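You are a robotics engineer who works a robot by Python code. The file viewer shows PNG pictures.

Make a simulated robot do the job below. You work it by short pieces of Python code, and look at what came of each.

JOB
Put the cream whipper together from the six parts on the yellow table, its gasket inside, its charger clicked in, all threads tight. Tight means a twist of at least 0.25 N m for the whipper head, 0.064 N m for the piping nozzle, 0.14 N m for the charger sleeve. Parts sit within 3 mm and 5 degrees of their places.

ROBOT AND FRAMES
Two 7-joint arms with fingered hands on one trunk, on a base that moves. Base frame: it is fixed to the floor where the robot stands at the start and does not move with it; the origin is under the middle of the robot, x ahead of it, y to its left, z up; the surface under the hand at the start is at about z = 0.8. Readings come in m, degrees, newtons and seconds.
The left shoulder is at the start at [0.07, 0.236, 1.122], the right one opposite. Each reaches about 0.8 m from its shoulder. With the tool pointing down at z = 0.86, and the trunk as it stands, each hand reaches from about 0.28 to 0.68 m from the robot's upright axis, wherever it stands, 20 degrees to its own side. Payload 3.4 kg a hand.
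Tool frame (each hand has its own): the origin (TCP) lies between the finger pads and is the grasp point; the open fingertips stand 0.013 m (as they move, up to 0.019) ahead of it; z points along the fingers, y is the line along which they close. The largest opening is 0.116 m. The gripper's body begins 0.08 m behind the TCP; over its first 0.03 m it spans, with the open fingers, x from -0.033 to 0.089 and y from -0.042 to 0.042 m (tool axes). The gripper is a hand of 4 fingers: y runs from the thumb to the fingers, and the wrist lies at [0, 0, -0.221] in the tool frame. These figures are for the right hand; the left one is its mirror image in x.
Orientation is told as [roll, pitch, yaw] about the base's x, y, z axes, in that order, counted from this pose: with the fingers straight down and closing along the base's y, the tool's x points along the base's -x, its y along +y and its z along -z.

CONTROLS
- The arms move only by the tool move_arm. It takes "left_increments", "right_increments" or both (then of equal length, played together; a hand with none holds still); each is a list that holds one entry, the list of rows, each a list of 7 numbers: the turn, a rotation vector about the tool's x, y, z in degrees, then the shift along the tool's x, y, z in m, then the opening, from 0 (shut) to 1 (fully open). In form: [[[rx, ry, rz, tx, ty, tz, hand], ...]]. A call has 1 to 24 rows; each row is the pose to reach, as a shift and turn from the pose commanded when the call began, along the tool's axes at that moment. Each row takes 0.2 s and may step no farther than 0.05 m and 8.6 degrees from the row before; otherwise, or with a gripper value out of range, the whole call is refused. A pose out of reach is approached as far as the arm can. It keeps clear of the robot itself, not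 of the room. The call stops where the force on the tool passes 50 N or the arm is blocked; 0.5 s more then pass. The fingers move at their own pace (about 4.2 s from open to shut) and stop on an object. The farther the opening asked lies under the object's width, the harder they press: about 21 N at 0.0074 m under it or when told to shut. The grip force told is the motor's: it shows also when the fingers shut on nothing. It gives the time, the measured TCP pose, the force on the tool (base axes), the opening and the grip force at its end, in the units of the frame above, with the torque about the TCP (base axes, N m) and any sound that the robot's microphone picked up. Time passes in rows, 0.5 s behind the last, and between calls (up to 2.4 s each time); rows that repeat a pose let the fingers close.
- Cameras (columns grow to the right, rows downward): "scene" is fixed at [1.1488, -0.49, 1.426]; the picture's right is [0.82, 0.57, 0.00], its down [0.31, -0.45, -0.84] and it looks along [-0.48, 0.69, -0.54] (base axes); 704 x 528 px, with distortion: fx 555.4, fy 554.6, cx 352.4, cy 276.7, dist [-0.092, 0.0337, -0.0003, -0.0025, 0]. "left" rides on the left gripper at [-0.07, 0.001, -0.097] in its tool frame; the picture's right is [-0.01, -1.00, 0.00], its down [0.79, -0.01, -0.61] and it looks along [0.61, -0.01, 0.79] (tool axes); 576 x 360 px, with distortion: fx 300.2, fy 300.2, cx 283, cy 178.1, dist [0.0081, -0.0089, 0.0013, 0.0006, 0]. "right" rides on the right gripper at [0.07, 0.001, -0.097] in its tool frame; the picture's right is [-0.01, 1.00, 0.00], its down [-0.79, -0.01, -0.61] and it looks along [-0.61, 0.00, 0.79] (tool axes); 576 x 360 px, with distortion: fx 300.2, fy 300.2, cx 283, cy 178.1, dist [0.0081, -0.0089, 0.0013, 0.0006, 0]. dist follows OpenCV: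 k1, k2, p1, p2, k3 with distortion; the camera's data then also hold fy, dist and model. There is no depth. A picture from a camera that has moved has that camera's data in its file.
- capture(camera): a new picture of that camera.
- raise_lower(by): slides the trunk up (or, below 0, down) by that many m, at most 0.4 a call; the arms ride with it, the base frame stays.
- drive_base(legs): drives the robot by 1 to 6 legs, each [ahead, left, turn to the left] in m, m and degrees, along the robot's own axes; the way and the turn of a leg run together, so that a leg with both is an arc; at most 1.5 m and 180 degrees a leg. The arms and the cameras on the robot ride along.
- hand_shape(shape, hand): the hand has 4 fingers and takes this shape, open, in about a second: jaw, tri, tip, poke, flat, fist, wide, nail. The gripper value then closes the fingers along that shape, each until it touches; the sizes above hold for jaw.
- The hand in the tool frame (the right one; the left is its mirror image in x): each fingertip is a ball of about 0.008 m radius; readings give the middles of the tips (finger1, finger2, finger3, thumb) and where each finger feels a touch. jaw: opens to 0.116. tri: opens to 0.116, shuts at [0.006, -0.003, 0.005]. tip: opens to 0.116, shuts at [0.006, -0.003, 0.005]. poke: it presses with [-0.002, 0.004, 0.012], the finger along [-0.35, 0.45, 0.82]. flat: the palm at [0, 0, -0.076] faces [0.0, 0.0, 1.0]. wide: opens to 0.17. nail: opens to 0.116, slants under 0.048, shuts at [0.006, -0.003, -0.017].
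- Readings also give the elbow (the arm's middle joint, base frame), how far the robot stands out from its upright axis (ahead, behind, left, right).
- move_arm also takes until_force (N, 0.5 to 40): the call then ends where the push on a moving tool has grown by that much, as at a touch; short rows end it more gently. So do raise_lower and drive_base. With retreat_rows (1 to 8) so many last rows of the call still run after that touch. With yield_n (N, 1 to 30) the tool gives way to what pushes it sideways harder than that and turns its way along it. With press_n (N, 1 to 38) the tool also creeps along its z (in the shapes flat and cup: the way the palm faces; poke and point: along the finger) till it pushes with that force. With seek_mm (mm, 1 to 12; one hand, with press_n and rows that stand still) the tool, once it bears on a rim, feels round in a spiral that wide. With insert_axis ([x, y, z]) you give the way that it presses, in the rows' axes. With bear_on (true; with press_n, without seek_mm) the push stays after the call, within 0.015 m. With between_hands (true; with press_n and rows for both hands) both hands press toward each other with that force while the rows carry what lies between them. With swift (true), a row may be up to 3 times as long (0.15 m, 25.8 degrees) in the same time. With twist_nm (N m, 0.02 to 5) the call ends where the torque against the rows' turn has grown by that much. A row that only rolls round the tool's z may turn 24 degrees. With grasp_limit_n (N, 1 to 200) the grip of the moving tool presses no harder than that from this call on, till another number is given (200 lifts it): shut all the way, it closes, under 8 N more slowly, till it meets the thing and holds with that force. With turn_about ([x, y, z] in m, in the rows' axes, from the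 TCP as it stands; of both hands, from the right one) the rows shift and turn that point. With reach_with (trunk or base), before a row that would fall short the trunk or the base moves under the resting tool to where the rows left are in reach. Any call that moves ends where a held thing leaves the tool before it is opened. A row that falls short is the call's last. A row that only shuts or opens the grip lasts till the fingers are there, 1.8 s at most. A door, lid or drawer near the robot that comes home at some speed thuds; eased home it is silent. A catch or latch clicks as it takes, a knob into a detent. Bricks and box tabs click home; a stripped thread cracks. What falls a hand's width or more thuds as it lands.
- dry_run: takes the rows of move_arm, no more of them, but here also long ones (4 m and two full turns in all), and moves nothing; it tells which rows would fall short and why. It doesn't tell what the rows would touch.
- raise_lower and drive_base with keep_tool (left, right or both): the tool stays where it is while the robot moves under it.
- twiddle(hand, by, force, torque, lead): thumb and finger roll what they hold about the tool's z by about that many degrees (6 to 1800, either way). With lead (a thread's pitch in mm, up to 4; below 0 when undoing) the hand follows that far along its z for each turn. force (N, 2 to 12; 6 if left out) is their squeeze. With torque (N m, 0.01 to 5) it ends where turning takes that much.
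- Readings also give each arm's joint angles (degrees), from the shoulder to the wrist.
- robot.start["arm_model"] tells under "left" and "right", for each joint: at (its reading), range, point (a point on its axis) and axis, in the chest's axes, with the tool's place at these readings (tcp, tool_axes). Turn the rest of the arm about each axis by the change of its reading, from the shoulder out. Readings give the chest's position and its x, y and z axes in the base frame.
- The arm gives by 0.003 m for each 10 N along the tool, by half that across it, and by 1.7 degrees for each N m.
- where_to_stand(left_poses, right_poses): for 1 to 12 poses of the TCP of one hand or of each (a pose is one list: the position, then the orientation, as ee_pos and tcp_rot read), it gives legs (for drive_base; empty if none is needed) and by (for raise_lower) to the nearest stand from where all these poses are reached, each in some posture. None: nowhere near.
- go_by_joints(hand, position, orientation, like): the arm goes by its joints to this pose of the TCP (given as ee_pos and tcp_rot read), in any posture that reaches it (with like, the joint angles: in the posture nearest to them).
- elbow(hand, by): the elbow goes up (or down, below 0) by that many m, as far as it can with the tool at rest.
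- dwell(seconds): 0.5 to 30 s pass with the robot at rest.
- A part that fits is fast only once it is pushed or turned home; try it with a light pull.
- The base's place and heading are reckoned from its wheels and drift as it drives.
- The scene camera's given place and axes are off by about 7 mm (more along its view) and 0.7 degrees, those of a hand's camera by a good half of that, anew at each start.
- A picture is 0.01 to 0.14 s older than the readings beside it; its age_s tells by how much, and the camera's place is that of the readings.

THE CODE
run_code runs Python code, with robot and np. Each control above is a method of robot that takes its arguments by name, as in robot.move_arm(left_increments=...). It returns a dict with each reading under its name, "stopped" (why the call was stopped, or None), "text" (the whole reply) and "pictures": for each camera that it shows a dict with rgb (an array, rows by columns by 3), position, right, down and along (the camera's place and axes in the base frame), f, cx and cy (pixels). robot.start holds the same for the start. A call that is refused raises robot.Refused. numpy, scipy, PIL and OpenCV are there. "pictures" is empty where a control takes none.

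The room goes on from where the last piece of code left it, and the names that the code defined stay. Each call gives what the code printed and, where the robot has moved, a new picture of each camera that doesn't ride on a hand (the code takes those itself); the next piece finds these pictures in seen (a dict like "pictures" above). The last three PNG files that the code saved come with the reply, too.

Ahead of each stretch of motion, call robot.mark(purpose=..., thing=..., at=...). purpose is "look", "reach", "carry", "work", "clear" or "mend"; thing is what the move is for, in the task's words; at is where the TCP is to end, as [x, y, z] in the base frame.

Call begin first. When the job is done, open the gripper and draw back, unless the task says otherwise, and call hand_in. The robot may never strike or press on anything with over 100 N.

Request:
begin()

```text
The code runs in /workdir/runs/start0.
t: 0.0
left_ee_pos: [0.3797, 0.2863, 1.1018]
left_tcp_rot: [-0.1, 0.0, 0.0]
left_contact_force: [0.5, 0.1, -0.2]
left_ft_torque: [0.0, 0.0, -0.03]
left_finger_gap: 0.1158
left_grip_force: 0.1
left_shape: jaw
left_fingertips: [[-0.0197, 0.0655, 0.0051], [0.0194, 0.0661, 0.0058], [0.0186, -0.0662, 0.0051], [-0.0193, -0.0654, 0.0054]]
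left_joint angles: [117.3, 67.6, -82.7, 112.3, -66.3, 115.2, -39.2]
left_elbow: [0.1825, 0.478, 1.1875]
right_ee_pos: [0.5652, -0.0786, 1.1564]
right_tcp_rot: [-0.1, 0.0, 0.0]
right_contact_force: [-0.5, -0.2, 0.3]
right_ft_torque: [-0.02, 0.01, -0.03]
right_finger_gap: 0.1159
right_grip_force: 0.0
right_shape: jaw
right_fingertips: [[0.0193, 0.0663, 0.0045], [-0.0189, 0.0654, 0.0056], [-0.0186, -0.0659, 0.0045], [0.0191, -0.0663, 0.005]]
right_joint angles: [118.5, -3.2, -93.7, 24.1, -72.8, 113.5, 120.0]
right_elbow: [0.3094, -0.1899, 1.2516]
trunk travel left (down, up): [-0.629, 0.311]
robot x, y, heading: [0.0045, -0.0019, 0.0]
stands out: [0.613, 0.263, 0.547, 0.29]
chest position: [0.0039, 0.002, 1.1233]
chest axes: [[1.0, 0.0, -0.0028], [0.0, 1.0, -0.0012], [0.0028, 0.0012, 1.0]]
at 0 s; pictures: scene
```

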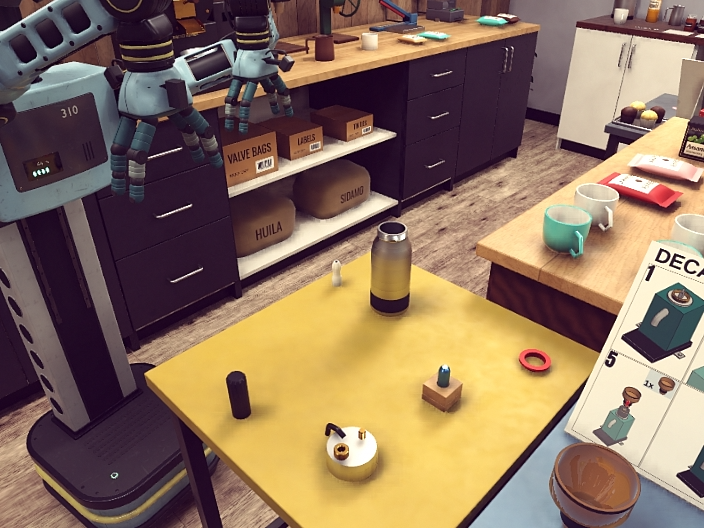

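```python
from PIL import Image
import cv2, json
print(robot.start.keys())
print(robot.start['arm_model'])
P={}
for c in ['scene','left','right']:
    r=robot.capture(camera=c)
    p=r['pictures'][c]; P[c]=p
    print(c,{k:v for k,v in p.items() if k!='rgb'})
    im=Image.fromarray(p['rgb'])
    im.resize((im.width*2,im.height*2),Image.LANCZOS).save(c+'0.png')
```

```text
dict_keys(['stopped', 'text', 't', 'left_ee_pos', 'left_tcp_rot', 'left_contact_force', 'left_ft_torque', 'left_finger_gap', 'left_grip_force', 'left_shape', 'left_fingertips', 'left_joint angles', 'left_elbow', 'right_ee_pos', 'right_tcp_rot', 'right_contact_force', 'right_ft_torque', 'right_finger_gap', 'right_grip_force', 'right_shape', 'right_fingertips', 'right_joint angles', 'right_elbow', 'trunk travel left (down, up)', 'robot x, y, heading', 'stands out', 'chest position', 'chest axes', 'pictures', 'arm_model'])
{'left': {'at': [117.32, 67.64, -82.67, 112.34, -66.29, 115.24, -39.19], 'range': [[-66.0, 170.0], [-23.0, 147.0], [-147.0, 147.0], [2.0, 144.0], [-164.0, 164.0], [-115.0, 115.0], [-172.0, 172.0]], 'point': [[0.0668, 0.1679, 0.0005], [0.0668, 0.2348, 0.0006], [0.0945, 0.3106, 0.0151], [0.1808, 0.4768, 0.0642], [0.2533, 0.4291, 0.1164], [0.3709, 0.2844, 0.2049], [0.3712, 0.2845, 0.1499]], 'axis': [[0.0, -1.0, -0.0012], [-0.4615, -0.0011, 0.8871], [-0.3375, -0.9246, -0.1767], [0.5623, -0.0475, -0.8255], [-0.57, 0.701, -0.4286], [0.7746, 0.6324, 0.0042], [-0.0048, -0.0008, 1.0]], 'slides': [False, False, False, False, False, False, False], 'tcp': [0.372, 0.2846, -0.0166], 'tool_axes': [[-1.0, -0.0006, -0.0048], [-0.0006, 1.0, 0.0008], [0.0048, 0.0008, -1.0]]}, 'right': {'at': [118.5, -3.18, -93.74, 24.13, -72.82, 113.53, 119.97], 'range': [[-66.0, 170.0], [-23.0, 147.0], [-147.0, 147.0], [2.0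, 144.0], [-164.0, 164.0], [-115.0, 115.0], [-172.0, 172.0]], 'point': [[0.0668, -0.1705, 0.0001], [0.0668, -0.2374, 0.0], [0.1387, -0.2329, 0.0393], [0.306, -0.1938, 0.1286], [0.3936, -0.1748, 0.1756], [0.5572, -0.0804, 0.2588], [0.5574, -0.0803, 0.2038]], 'axis': [[0.0, -1.0, -0.0012], [0.4796, 0.001, -0.8775], [0.8761, 0.055, 0.4789], [-0.4817, 0.064, 0.874], [0.7925, 0.4576, 0.4033], [-0.4997, 0.8662, -0.0009], [0.0044, 0.0014, -1.0]], 'slides': [False, False, False, False, False, False, False], 'tcp': [0.5582, -0.0801, 0.0374], 'tool_axes': [[-1.0, -0.0002, -0.0044], [-0.0002, 1.0, 0.0014], [0.0044, 0.0014, -1.0]]}}
scene {'position': array([ 1.1488, -0.49  ,  1.426 ]), 'right': array([0.8218, 0.5698, 0.    ]), 'down': array([ 0.3087, -0.4451, -0.8406]), 'along': array([-0.479 ,  0.6908, -0.5417]), 'f': 555.4, 'cx': 352.4, 'cy': 276.7, 'fy': 554.6, 'dist': array([-0.092 ,  0.0337, -0.0003, -0.0025,  0.    ]), 'model': 'radial', 'age_s': 0.103}
left {'position': array([0.4471, 0.2883, 1.2007]), 'right': array([ 0.0113, -1.    ,  0.001 ]), 'down': array([-0.7948, -0.0083,  0.6069]), 'along': array([-0.6068, -0.0076, -0.7948]), 'f': 300.2, 'cx': 283.0, 'cy': 178.1, 'fy': 300.2, 'dist': array([ 0.0081, -0.0089,  0.0013,  0.0006,  0.    ]), 'model': 'radial', 'age_s': 0.113}
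right {'position': array([ 0.4942, -0.0771,  1.2527]), 'right': array([ 0.0095,  1.    , -0.0019]), 'down': array([ 0.7959, -0.0065,  0.6054]), 'along': array([ 0.6053, -0.0071, -0.796 ]), 'f': 300.2, 'cx': 283.0, 'cy': 178.1, 'fy': 300.2, 'dist': array([ 0.0081, -0.0089,  0.0013,  0.0006,  0.    ]), 'model': 'radial', 'age_s': 0.104}
at 0 s; pictures: scene0.png, left0.png, right0.png
```

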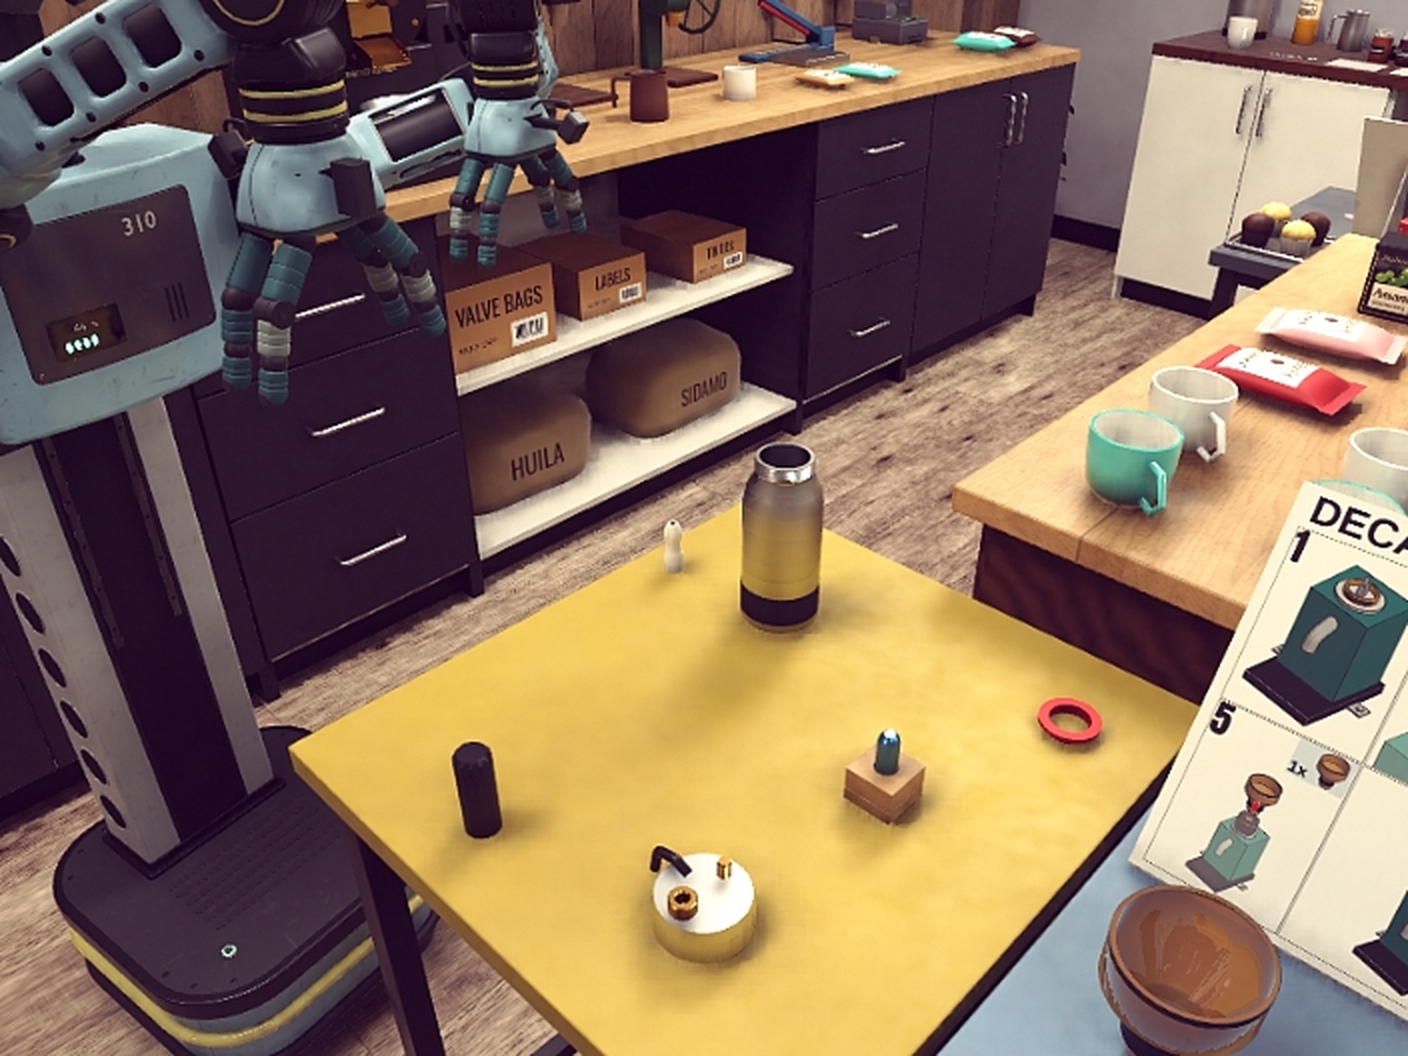

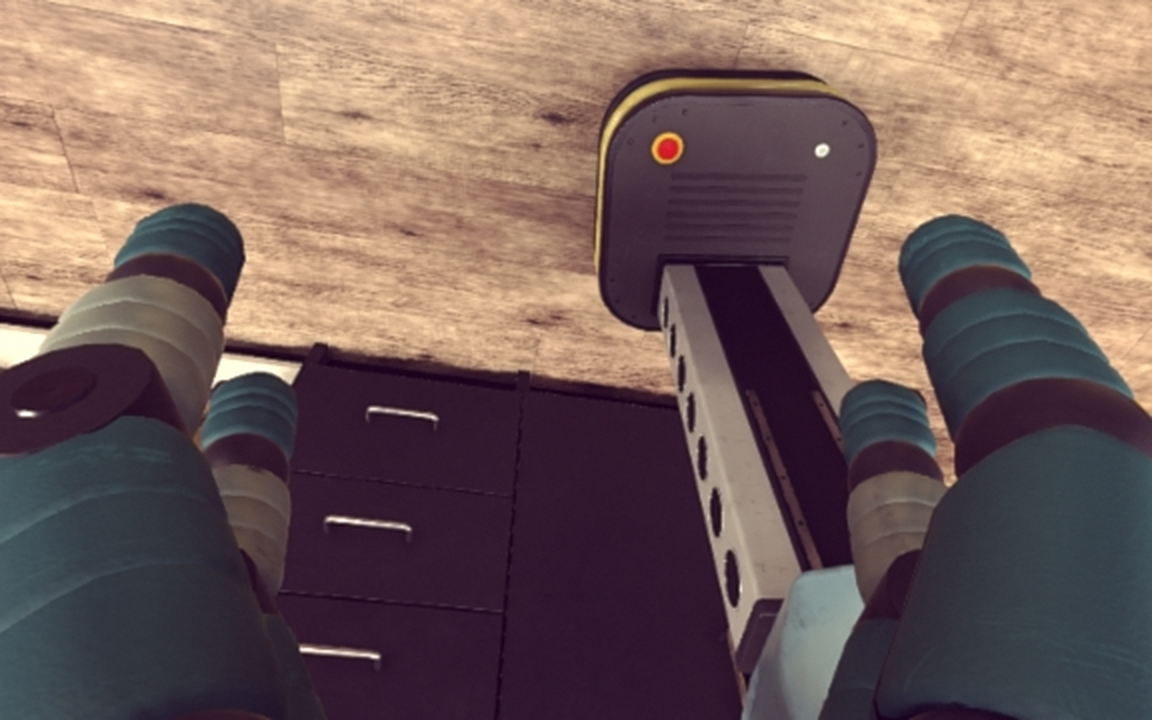

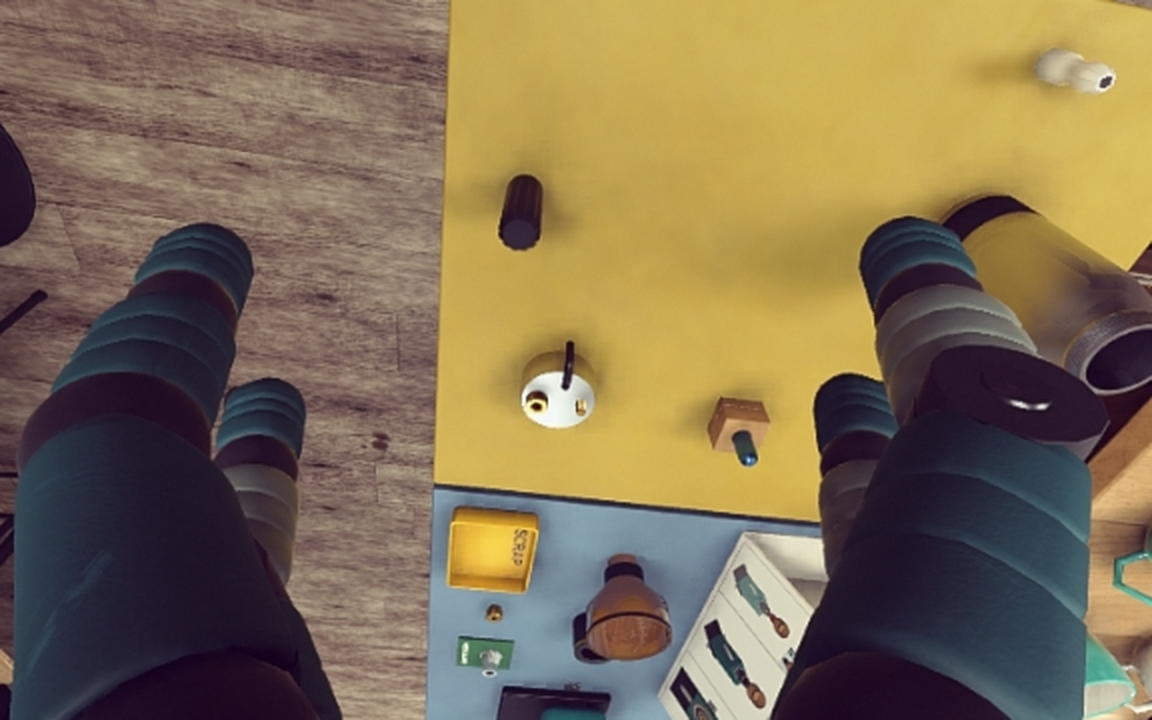

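```python
def crop(p,x0,y0,x1,y1,s=8,name=None,grid=True):
    im=Image.fromarray(p['rgb']).crop((x0,y0,x1,y1)).resize(((x1-x0)*s,(y1-y0)*s),Image.BICUBIC)
    a=np.array(im).copy()
    if grid:
        for x in range((x0//10+1)*10,x1,10):
            X=int((x-x0+0.5)*s); cv2.line(a,(X,0),(X,8),(0,255,0),1); cv2.putText(a,str(x),(X-12,20),0,0.35,(0,255,0),1)
        for y in range((y0//10+1)*10,y1,10):
            Y=int((y-y0+0.5)*s); cv2.line(a,(0,Y),(8,Y),(0,255,0),1); cv2.putText(a,str(y),(10,Y+4),0,0.35,(0,255,0),1)
    if name: Image.fromarray(a).save(name)
    return a
def tile(l,name):
    h=max(a.shape[0] for a in l)
    Image.fromarray(np.hstack([np.pad(a,((0,h-a.shape[0]),(0,4),(0,0))) for a in l])).save(name)
def K(p): return np.array([[p['f'],0,p['cx']],[0,p['fy'],p['cy']],[0,0,1.]])
def Rc(p):
    M=np.array([p['right'],p['down'],p['along']]).T
    u,s,v=np.linalg.svd(M); return u@v
def ray(p,u,v):
    n=cv2.undistortPoints(np.array([[[u,v]]],float),K(p),np.array(p['dist']))[0,0]
    d=Rc(p)@np.array([n[0],n[1],1]); return np.array(p['position']),d/np.linalg.norm(d)
def onz(p,u,v,z):
    o,d=ray(p,u,v); return o+d*(z-o[2])/d[2]
def proj(p,X):
    X=np.atleast_2d(np.array(X,float)); c=(X-p['position'])@Rc(p)
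    return cv2.projectPoints(c,np.zeros(3),np.zeros(3),K(p),np.array(p['dist']))[0][:,0]
def tri(obs):
    A=np.zeros((3,3));b=np.zeros(3)
    for p,u,v in obs:
        o,d=ray(p,u,v);M=np.eye(3)-np.outer(d,d);A+=M;b+=M@o
    X=np.linalg.solve(A,b)
    return X,[np.round(proj(p,X)[0]-[u,v],1) for p,u,v in obs]
def avg(c,n=8):
    ps=[robot.capture(camera=c)['pictures'][c] for i in range(n)]
    p=dict(ps[-1]); p['rgb']=np.mean([q['rgb'].astype(float) for q in ps],0).round().astype(np.uint8); return p
S0=avg('scene');R0=avg('right')
print(np.abs(S0['rgb'].astype(int)-P['scene']['rgb']).mean())
tile([crop(S0,315,410,390,490,9),crop(S0,410,350,480,420,9)],'a.png')
tile([crop(S0,320,210,420,325,7),crop(S0,510,335,560,385,7),crop(S0,215,360,265,430,7)],'b.png')
tile([crop(R0,240,160,310,225,9),crop(R0,345,190,395,240,8),crop(R0,505,10,570,60,6)],'c.png')
```

```text
0.6182716726928374
at 0 s; pictures: a.png, b.png, c.png
```

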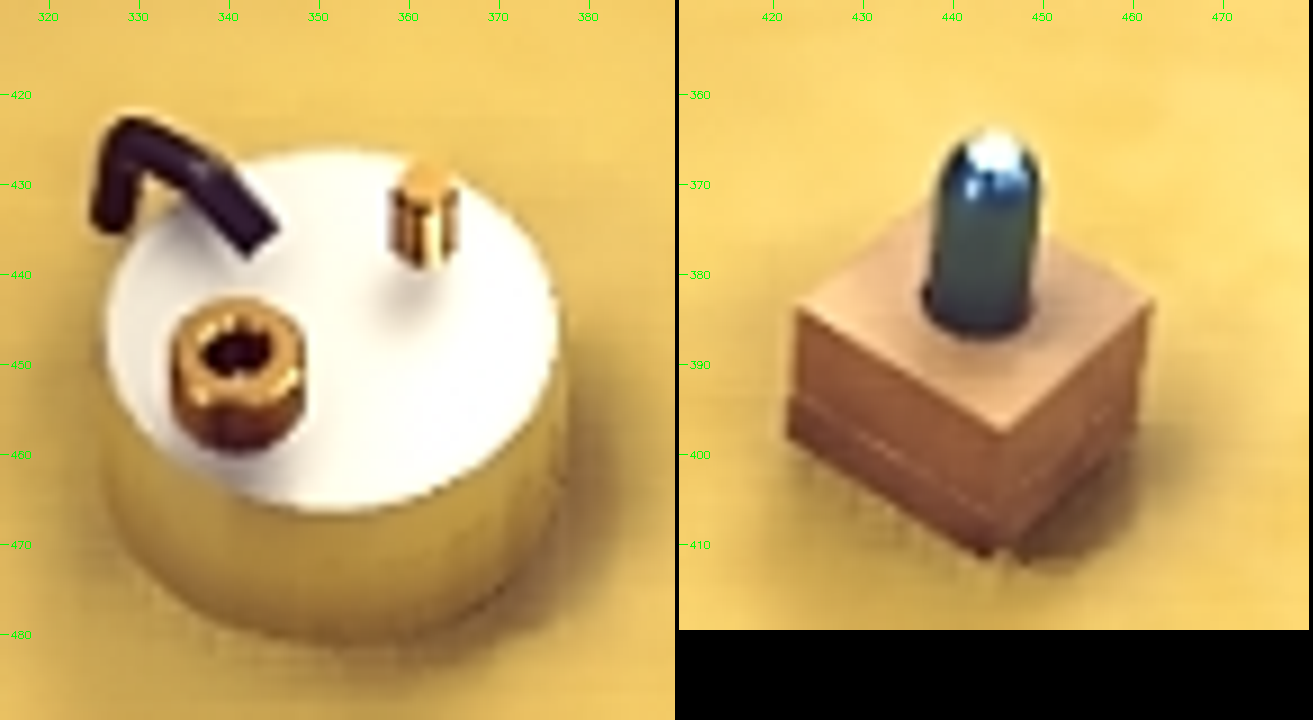

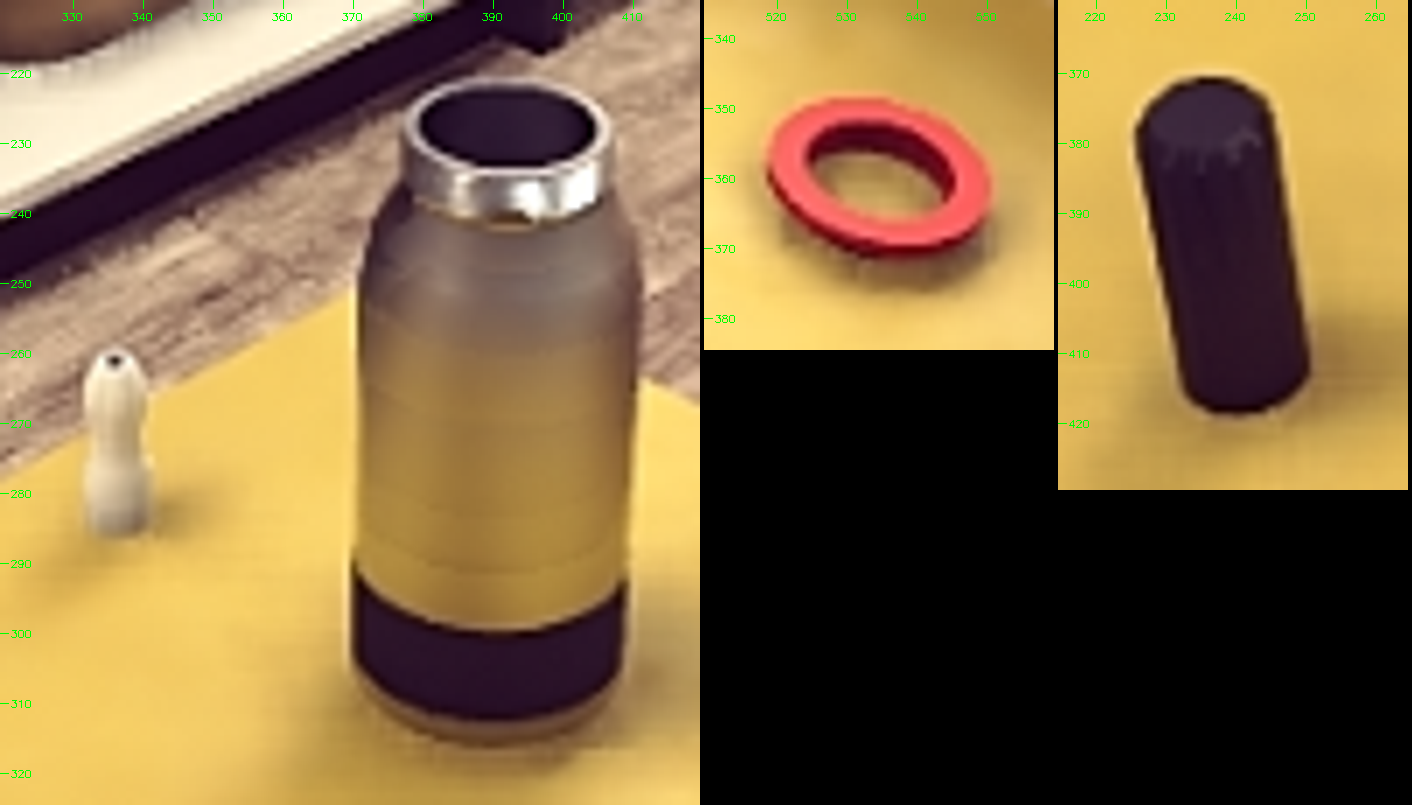

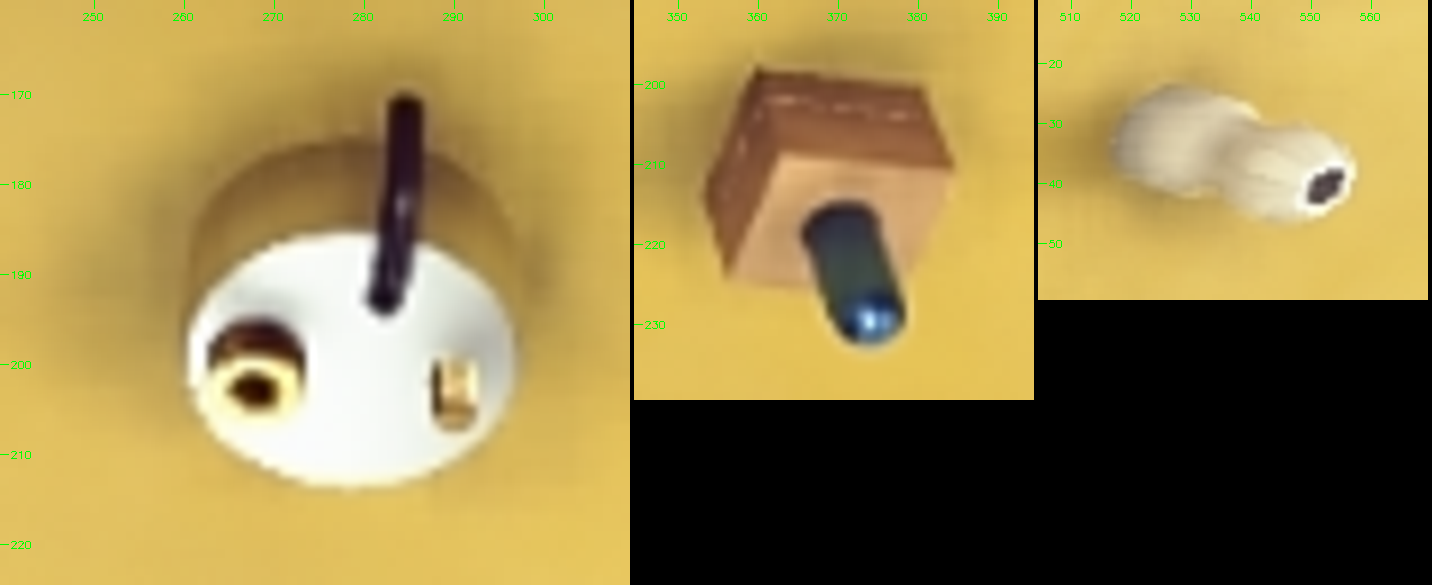

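```python
np.set_printoptions(precision=4,suppress=True)
pairs={'socket':((341,448.7),(267.8,202.8)),'stud':((361.8,429.7),(290.3,205.7)),'headtop':((351.5,446.2),(278.7,199.5)),
'noztip':((336,261),(552.5,40.5)),'blkA':((422.6,383.4),(362.7,208.5)),'blkB':((445.3,397.4),(356,224.3)),'sleevetop':((235.5,376),(259.8,117)),'mouth':((392,227.8),(561,177)),'chtop':((444.5,368),(374,229))}
for k,(a,b) in pairs.items(): print(k,*tri([(S0,*a),(R0,*b)]))
tile([crop(R0,455,85,576,210,6),crop(R0,240,80,280,130,9)],'c.png')
for k,a in {'gasket':(534.7,359),'bottle':(389.5,304),'noz':(336.5,283),'sleeve':(241.3,412),'head':(352,461),'c1':(145,374),'blk':(421.3,398),'blk2':(444,412)}.items(): print(k,onz(S0,*a,0.8))
```

```text
socket [ 0.8609 -0.1058  0.8476] [array([-2.4,  1.6]), array([1.7, 1.1])]
stud [ 0.8663 -0.0652  0.8498] [array([-2.1,  1.6]), array([1.6, 1.1])]
headtop [ 0.8639 -0.0863  0.8354] [array([-2.3,  1.6]), array([1.6, 1.1])]
noztip [0.5874 0.2578 0.8564] [array([-1.5,  1.8]), array([3.8, 1.7])]
blkA [0.8857 0.0713 0.8376] [array([-1.5,  1.6]), array([1.5, 1.1])]
blkB [0.9277 0.0643 0.8378] [array([-1.5,  1.6]), array([1.3, 1.1])]
sleevetop [ 0.6763 -0.1075  0.8794] [array([-2.7,  1.1]), array([2.6, 1.6])]
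mouth [0.7141 0.2547 0.969 ] [array([-1.3,  2.3]), array([4.2, 2.4])]
chtop [0.9101 0.0898 0.8672] [array([-1.5,  1.8]), array([1.5, 1.3])]
gasket [1.     0.2723 0.8   ]
bottle [0.7099 0.269  0.8   ]
noz [0.5821 0.2702 0.8   ]
sleeve [ 0.6733 -0.0998  0.8   ]
head [ 0.8633 -0.0789  0.8   ]
c1 [ 0.4834 -0.1311  0.8   ]
blk [0.8833 0.082  0.8   ]
blk2 [0.9263 0.0754 0.8   ]
at 0 s; pictures: c.png
```

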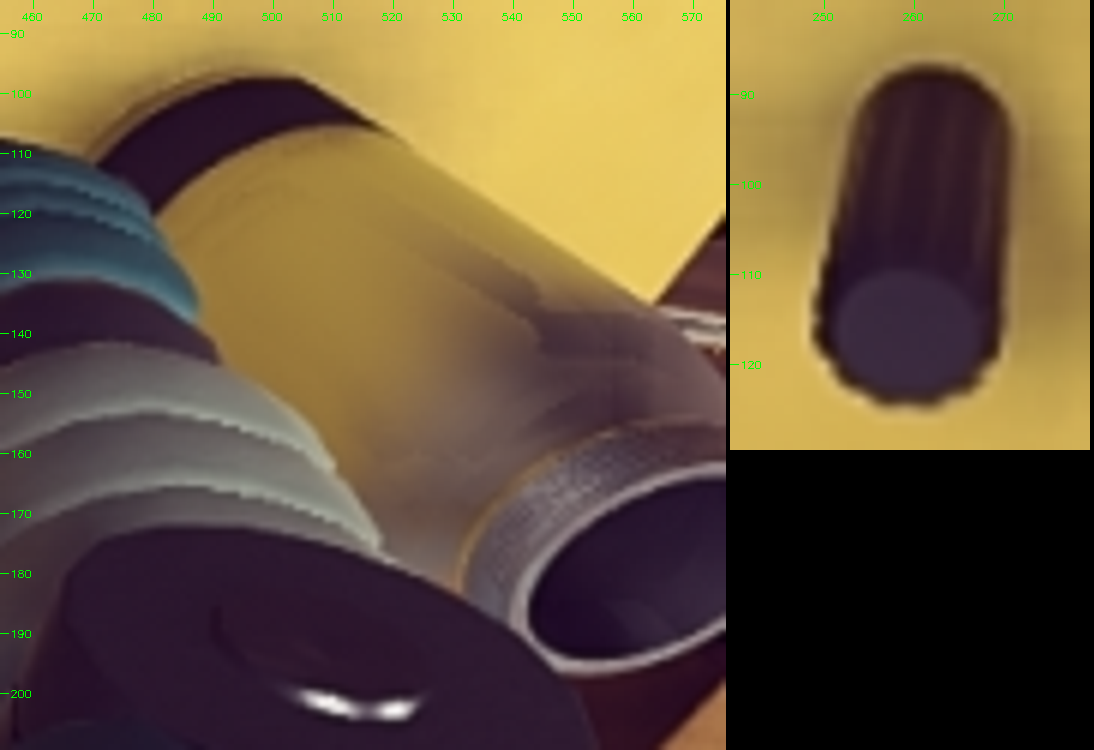

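```python
L0=P['left']
for k,a in {'FR':(145,374),'front':(320,277),'front2':(370,251),'left1':(412,263),'left2':(598,351),'back1':(590,378),'back2':(460,526),'right':(300,526)}.items(): print(k,onz(S0,*a,0.8))
for k,a in {'r1':(225,0),'BR':(217.5,242),'b':(409,260),'f':(560,1)}.items(): print(k,onz(R0,*a,0.8))
for z in (0.15,0.2,0.25,0.3):
    print(z,[onz(L0,*a,z)[:2] for a in [(334,74),(411,75),(299,100),(437,80),(365,35),(331,132),(392,132)]], onz(S0,114.5,475.5,z))
print(tri([(S0,114.5,475.5),(L0,411,75)]))
a=crop(S0,0,300,330,528,4); a=(255*(a/255.)**0.55).astype(np.uint8); Image.fromarray(a).save('a.png')
a=crop(S0,440,150,704,400,4); a=(255*(a/255.)**0.6).astype(np.uint8); Image.fromarray(a).save('b.png')
print(robot.where_to_stand(left_poses=[[1.0,0.265,0.81,0,0,0]],right_poses=[[0.91,0.09,0.86,0,0,0],[0.864,-0.083,0.82,0,0,0],[0.712,0.262,1.12,0,0,0]])['text'])
```

```text
FR [ 0.4834 -0.1311  0.8   ]
front [0.5406 0.269  0.8   ]
front2 [0.567  0.4184 0.8   ]
left1 [0.6702 0.4271 0.8   ]
left2 [1.0869 0.356  0.8   ]
back1 [1.0936 0.278  0.8   ]
back2 [ 1.0317 -0.0858  0.8   ]
right [ 0.8677 -0.1978  0.8   ]
r1 [ 0.5455 -0.1542  0.8   ]
BR [ 1.0185 -0.2309  0.8   ]
b [1.0854 0.2161 0.8   ]
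f [0.5496 0.2836 0.8   ]
0.15 [array([0.1029, 0.1059]), array([ 0.1023, -0.1627]), array([0.0067, 0.2235]), array([ 0.0858, -0.2588]), array([0.2291, 0.0203]), array([-0.1244,  0.0917]), array([-0.1218, -0.1484])] [ 0.0603 -0.0738  0.15  ]
0.2 [array([0.1193, 0.1146]), array([ 0.1187, -0.1412]), array([0.0276, 0.2266]), array([ 0.103 , -0.2328]), array([0.2395, 0.0331]), array([-0.0972,  0.101 ]), array([-0.0948, -0.1276])] [ 0.1029 -0.0902  0.2   ]
0.25 [array([0.1357, 0.1233]), array([ 0.1351, -0.1198]), array([0.0486, 0.2297]), array([ 0.1201, -0.2067]), array([0.2499, 0.0458]), array([-0.07  ,  0.1104]), array([-0.0677, -0.1068])] [ 0.1456 -0.1065  0.25  ]
0.3 [array([0.1521, 0.132 ]), array([ 0.1515, -0.0983]), array([0.0695, 0.2328]), array([ 0.1373, -0.1807]), array([0.2602, 0.0586]), array([-0.0428,  0.1197]), array([-0.0406, -0.0861])] [ 0.1882 -0.1228  0.3   ]
(array([ 0.1439, -0.1115,  0.2575]), [array([-2.8, -0.9]), array([-1.1, -2.1])])
legs: None
by: None
at 0 s; pictures: scene, a.png, b.png
```

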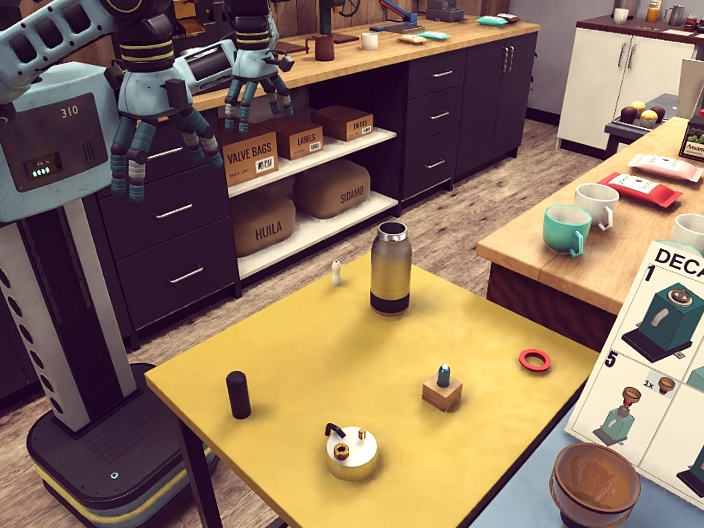

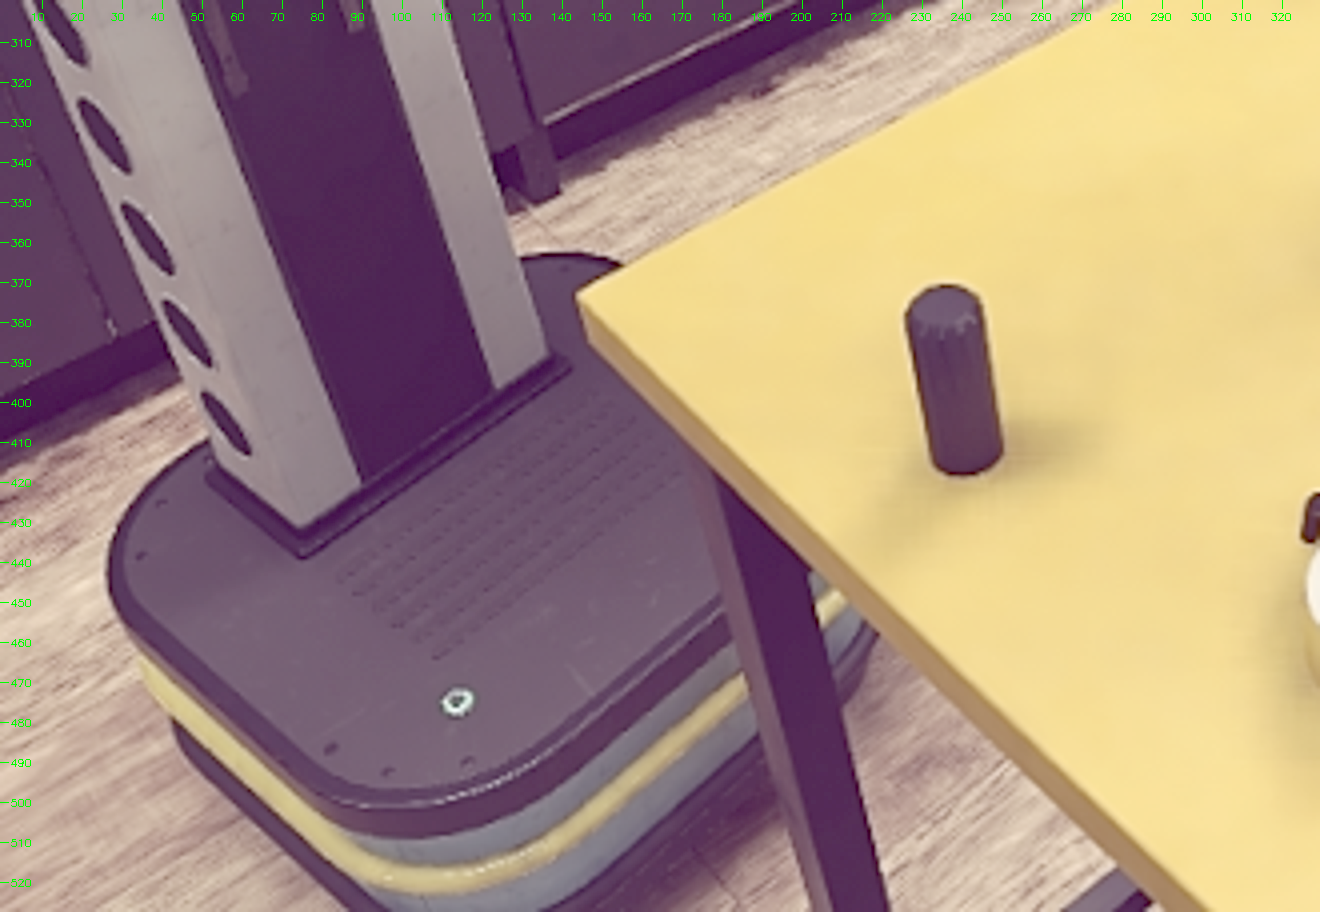

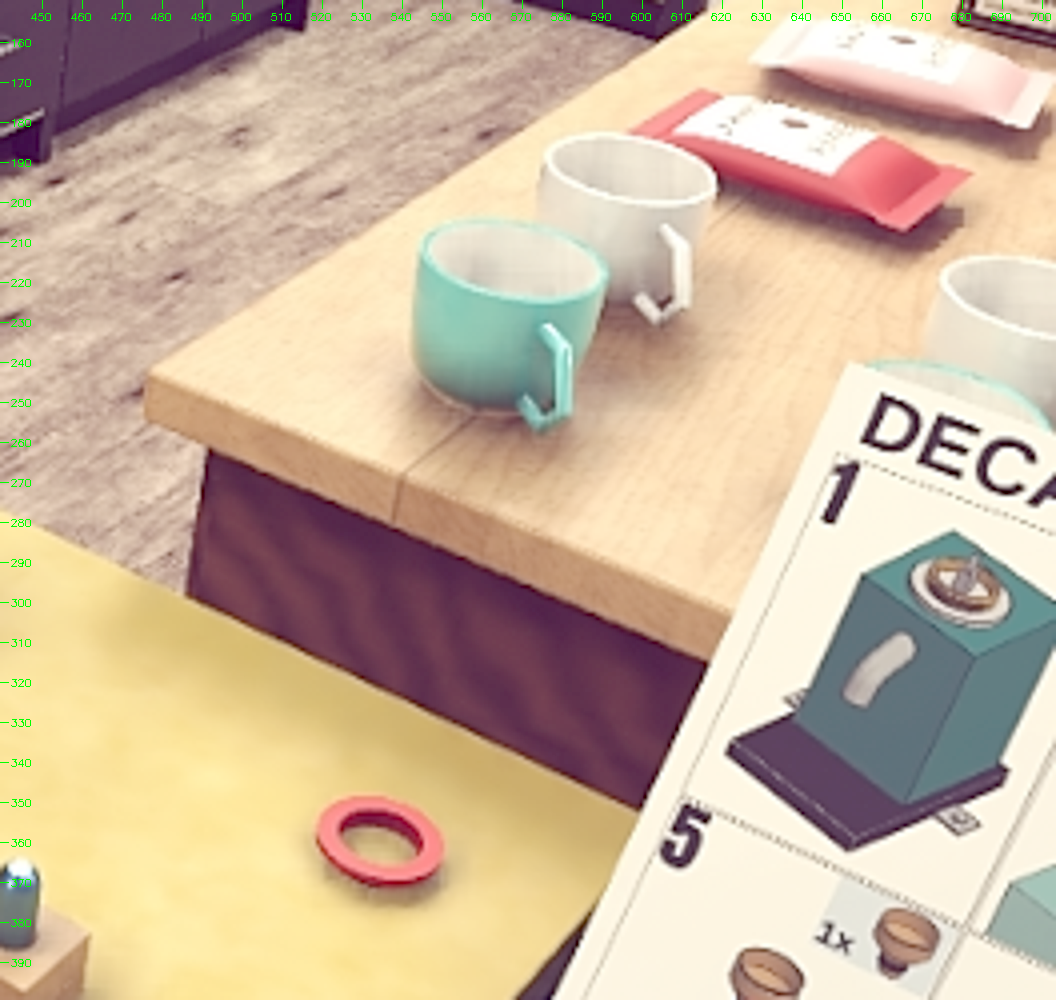

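```python
from scipy.spatial.transform import Rotation as Rot, Slerp
from scipy.optimize import least_squares
th=np.radians(-9.0); ex=np.array([np.cos(th),np.sin(th)]); ey=np.array([-np.sin(th),np.cos(th)]); FR=np.array([0.4834,-0.1311])
def tb(X): return np.array([(X[:2]-FR)@ex,(X[:2]-FR)@ey])
for nm,a in {'left':(185,470),'mid':(191.5,473),'right':(211.5,485)}.items():
    print(nm,[tb(onz(S0,*a,z)) for z in (0.58,0.6,0.62,0.64,0.66,0.68)])
print('left edge',tb(onz(S0,412,263,.8)),tb(onz(S0,598,351,.8)))
print('rail',[tb(onz(S0,275,520,z)) for z in (0.1,0.2,0.3,0.5,0.7)], [onz(S0,275,520,z) for z in (0.1,0.2)])
print('wood corner',[(onz(S0,477,243,z),tb(onz(S0,477,243,z))) for z in (0.85,0.9,0.95)])
def outline(hx,hy,r,z):
    pts=[]
    for sx,sy,a0 in [(1,1,0),(-1,1,90),(-1,-1,180),(1,-1,270)]:
        for a in np.radians(np.linspace(a0,a0+90,10)): pts.append([sx*(hx-r)+r*np.cos(a),sy*(hy-r)+r*np.sin(a),z])
    return np.array(pts)
def over(p,curves,s=2,name=None,box=None):
    if box is None: box=(0,0,p['rgb'].shape[1],p['rgb'].shape[0])
    a=crop(p,*box,s,grid=s>3)
    for c in curves:
        q=((proj(p,c)-box[:2]+0.5)*s*16).astype(np.int32)
        if len(q)==1: cv2.drawMarker(a,tuple(int(v) for v in q[0]//16),(0,255,255),0,10,1)
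        else: cv2.polylines(a,[q],True,(0,255,255),1,cv2.LINE_AA,4)
    if name: Image.fromarray(a).save(name)
    return a
o=outline(0.26,0.25,0.13,0.2)
tile([over(S0,[o],3,box=(0,300,260,528)),over(L0,[o],3,box=(270,0,470,200))],'a.png')
```

```text
left [array([0.039 , 0.0084]), array([0.0549, 0.0022]), array([ 0.0709, -0.0039]), array([ 0.0868, -0.01  ]), array([ 0.1027, -0.0161]), array([ 0.1187, -0.0222])]
mid [array([0.0533, 0.0131]), array([0.0689, 0.0069]), array([0.0845, 0.0007]), array([ 0.1001, -0.0056]), array([ 0.1157, -0.0118]), array([ 0.1313, -0.018 ])]
right [array([0.1015, 0.0239]), array([0.1159, 0.0174]), array([0.1304, 0.0109]), array([0.1449, 0.0044]), array([ 0.1593, -0.002 ]), array([ 0.1738, -0.0085])]
left edge [0.0972 0.5805] [0.5198 0.5755]
rail [array([-0.0324,  0.2335]), array([0.0238, 0.197 ]), array([0.08  , 0.1605]), array([0.1925, 0.0875]), array([0.305 , 0.0145])] [array([0.4879, 0.1046, 0.1   ]), array([0.5377, 0.0597, 0.2   ])]
wood corner [(array([0.782 , 0.5047, 0.85  ]), array([0.1954, 0.6747])), (array([0.8138, 0.4183, 0.9   ]), array([0.2404, 0.5944])), (array([0.8457, 0.332 , 0.95  ]), array([0.2854, 0.5141]))]
at 0 s; pictures: a.png
```

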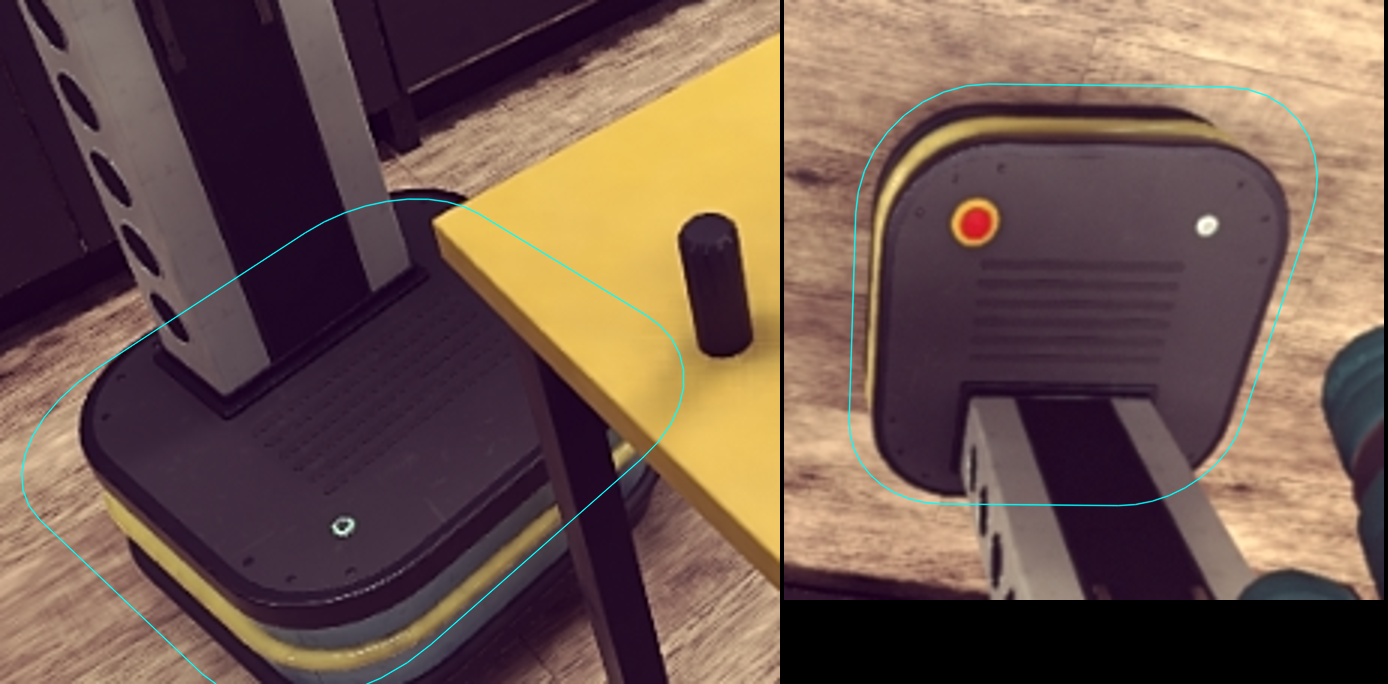

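```python
cs=[outline(0.222,0.207,0.115,0.257)+[0.004,0,0],outline(0.24,0.225,0.13,0.17)+[0.004,0,0],outline(0.225,0.21,0.115,0.02)+[0.004,0,0]]
tile([over(S0,cs,3,box=(0,300,260,528)),over(L0,cs,3,box=(270,0,470,200))],'a.png')
AM=robot.start['arm_model']
R00=np.diag([-1.,1,-1])
def RPY(r,p,y): return Rot.from_euler('xyz',[r,p,y],degrees=True).as_matrix()@R00
def toRPY(R): return Rot.from_matrix(R@R00).as_euler('xyz',degrees=True)
def fk(h,q):
    m=AM[h]; R=np.eye(3); t=np.zeros(3); pts=[]
    for i in range(7):
        a=np.array(m['axis'][i]); a/=np.linalg.norm(a); p=np.array(m['point'][i]); pts.append(R@p+t)
        Ri=cv2.Rodrigues(a*np.radians(q[i]-m['at'][i]))[0]
        t=t+R@(p-Ri@p); R=R@Ri
    return R@np.array(m['tcp'])+t,R@np.array(m['tool_axes']).T,np.array(pts)
for q4 in (2,10,15,20,24,40,60,90,120,144):
    q=list(AM['right']['at']);q[3]=q4;_,_,pts=fk('right',q);print(q4,np.linalg.norm(pts[5]-pts[1]))
for nm,kw in {'Lg':dict(left_poses=[[1.0,0.265,0.813,0,0,0]]),'Rg':dict(right_poses=[[1.0,0.265,0.813,0,0,0]]),
 'Rrest':dict(right_poses=[[0.91,0.09,0.86,0,0,0],[0.864,-0.083,0.82,0,0,0],[0.712,0.262,1.0,0,0,0],[0.585,0.262,0.84,0,0,0]]),
 'Rall':dict(right_poses=[[1.0,0.265,0.813,0,0,0],[0.91,0.09,0.86,0,0,0],[0.864,-0.083,0.82,0,0,0],[0.712,0.262,1.0,0,0,0]])}.items():
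    print(nm,robot.where_to_stand(**kw)['text'])
```

```text
2 0.5779343359509024
10 0.5798298496919266
15 0.5795838389471915
20 0.5782374706815429
24 0.576369783795446
40 0.5619316385760615
60 0.5286032920890253
90 0.4490689311479545
120 0.3391707183872582
144 0.2345867770369325
Lg legs: [[0.675, -0.375, 0.0]]
by: -0.1
Rg legs: [[0.45, 0.675, 0.0], [0.0, 0.0, 15.0]]
by: -0.1
Rrest legs: [[0.225, 0.075, 0.0], [0.0, 0.0, 60.0]]
by: 0.0
Rall legs: [[0.225, 0.225, 0.0], [0.0, 0.0, 60.0]]
by: -0.1
at 0 s; pictures: scene, a.png
```

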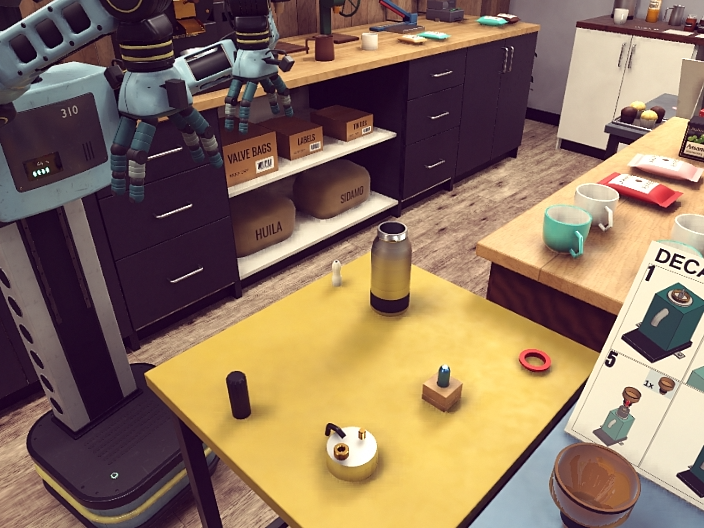

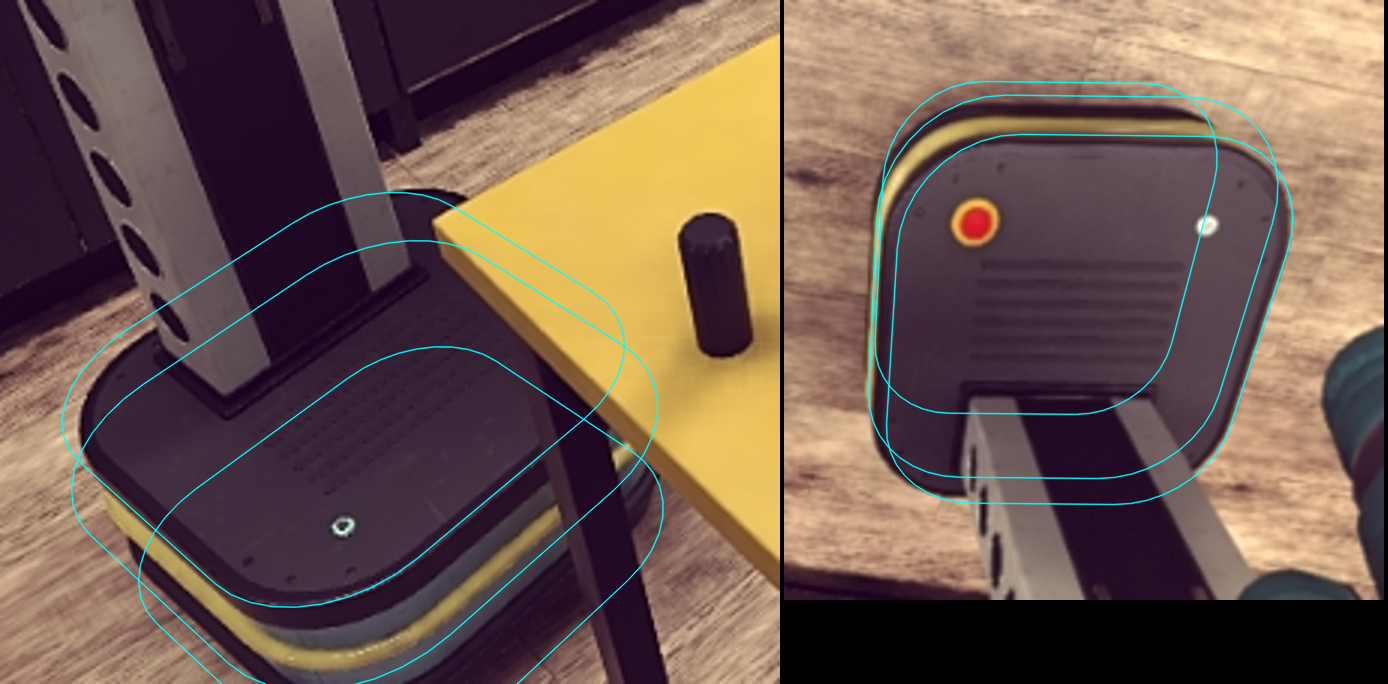

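```python
ST=robot.capture(camera='right')
print(ST.keys()); 
if 'right_ee_pos' not in ST: ST=robot.start
LOG=[]
def show(r,hs=('right',)):
    global ST
    if 'right_ee_pos' in r: ST=r
    LOG.append({k:v for k,v in r.items() if k!='pictures'})
    known=set(robot.start.keys())
    print('t',r.get('t'),'stopped:',r['stopped'],{k:v for k,v in r.items() if k not in known})
    for h in hs:
        print(' ',h,*[f"{k}={r.get(h+'_'+k)}" for k in ('ee_pos','tcp_rot','contact_force','ft_torque','finger_gap','grip_force','joint angles','elbow')])
    ex_=[l for l in r['text'].split('\n') if l.split(':')[0] not in r]
    if ex_: print('  ',ex_)
    return r
def pose(h): return np.array(ST[h+'_ee_pos']),RPY(*ST[h+'_tcp_rot'])
def row(p0,R0_,p,R,g): return [float(v) for v in [*np.degrees(Rot.from_matrix(R0_.T@R).as_rotvec()),*(R0_.T@(np.array(p)-p0)),g]]
def fromtb(x,y): return FR+x*ex+y*ey
def Rz(a): return Rot.from_euler('z',a,degrees=True).as_matrix()
def virt(p,R,stand,dz=0):
    x,y,hd=ST['robot x, y, heading']; M=Rz(hd-stand[2])
    return M@(np.array(p)-[stand[0],stand[1],dz])+[x,y,0],M@R
W1=[*fromtb(-0.293,0.55),28.0]; W2=[*fromtb(-0.277,0.39),11.0]; print(W1,W2)
def dry(h,wps,stand=None,dz=0):
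    p0,R0_=pose(h); rows=[]
    for p,R in wps:
        if stand is not None: p,R=virt(p,R,stand,dz)
        rows.append(row(p0,R0_,p,R,0.7))
    print(robot.dry_run(**{h+'_increments':[rows]})['text'])
for dz in (0,0.05):
    dry('right',[([0.85,0.3,1.03],RPY(0,0,10)),([1.0,0.265,0.88],RPY(0,0,0)),([1.0,0.265,0.813],RPY(0,0,0)),([0.98,0.265,0.9],RPY(0,0,0)),([0.82,0.265,1.02],RPY(0,0,20)),([0.712,0.262,1.02],RPY(0,0,30)),([0.712,0.262,0.97],RPY(0,0,30))],W1,dz)
```

```text
dict_keys(['stopped', 'text', 'taken', 'pictures'])
[np.float64(0.28004627197775167), np.float64(0.4579638855841135), 28.0] [np.float64(0.2708197710208368), np.float64(0.2974307996482477), 11.0]
every row is in reach
right fingertips at the last pose, as now bent (base frame): [[0.27, -0.312, 0.964], [0.308, -0.311, 0.964], [0.312, -0.443, 0.964], [0.274, -0.444, 0.964]]
every row is in reach
right fingertips at the last pose, as now bent (base frame): [[0.27, -0.312, 0.914], [0.308, -0.311, 0.914], [0.312, -0.443, 0.914], [0.274, -0.444, 0.914]]
at 0 s; pictures: scene
```

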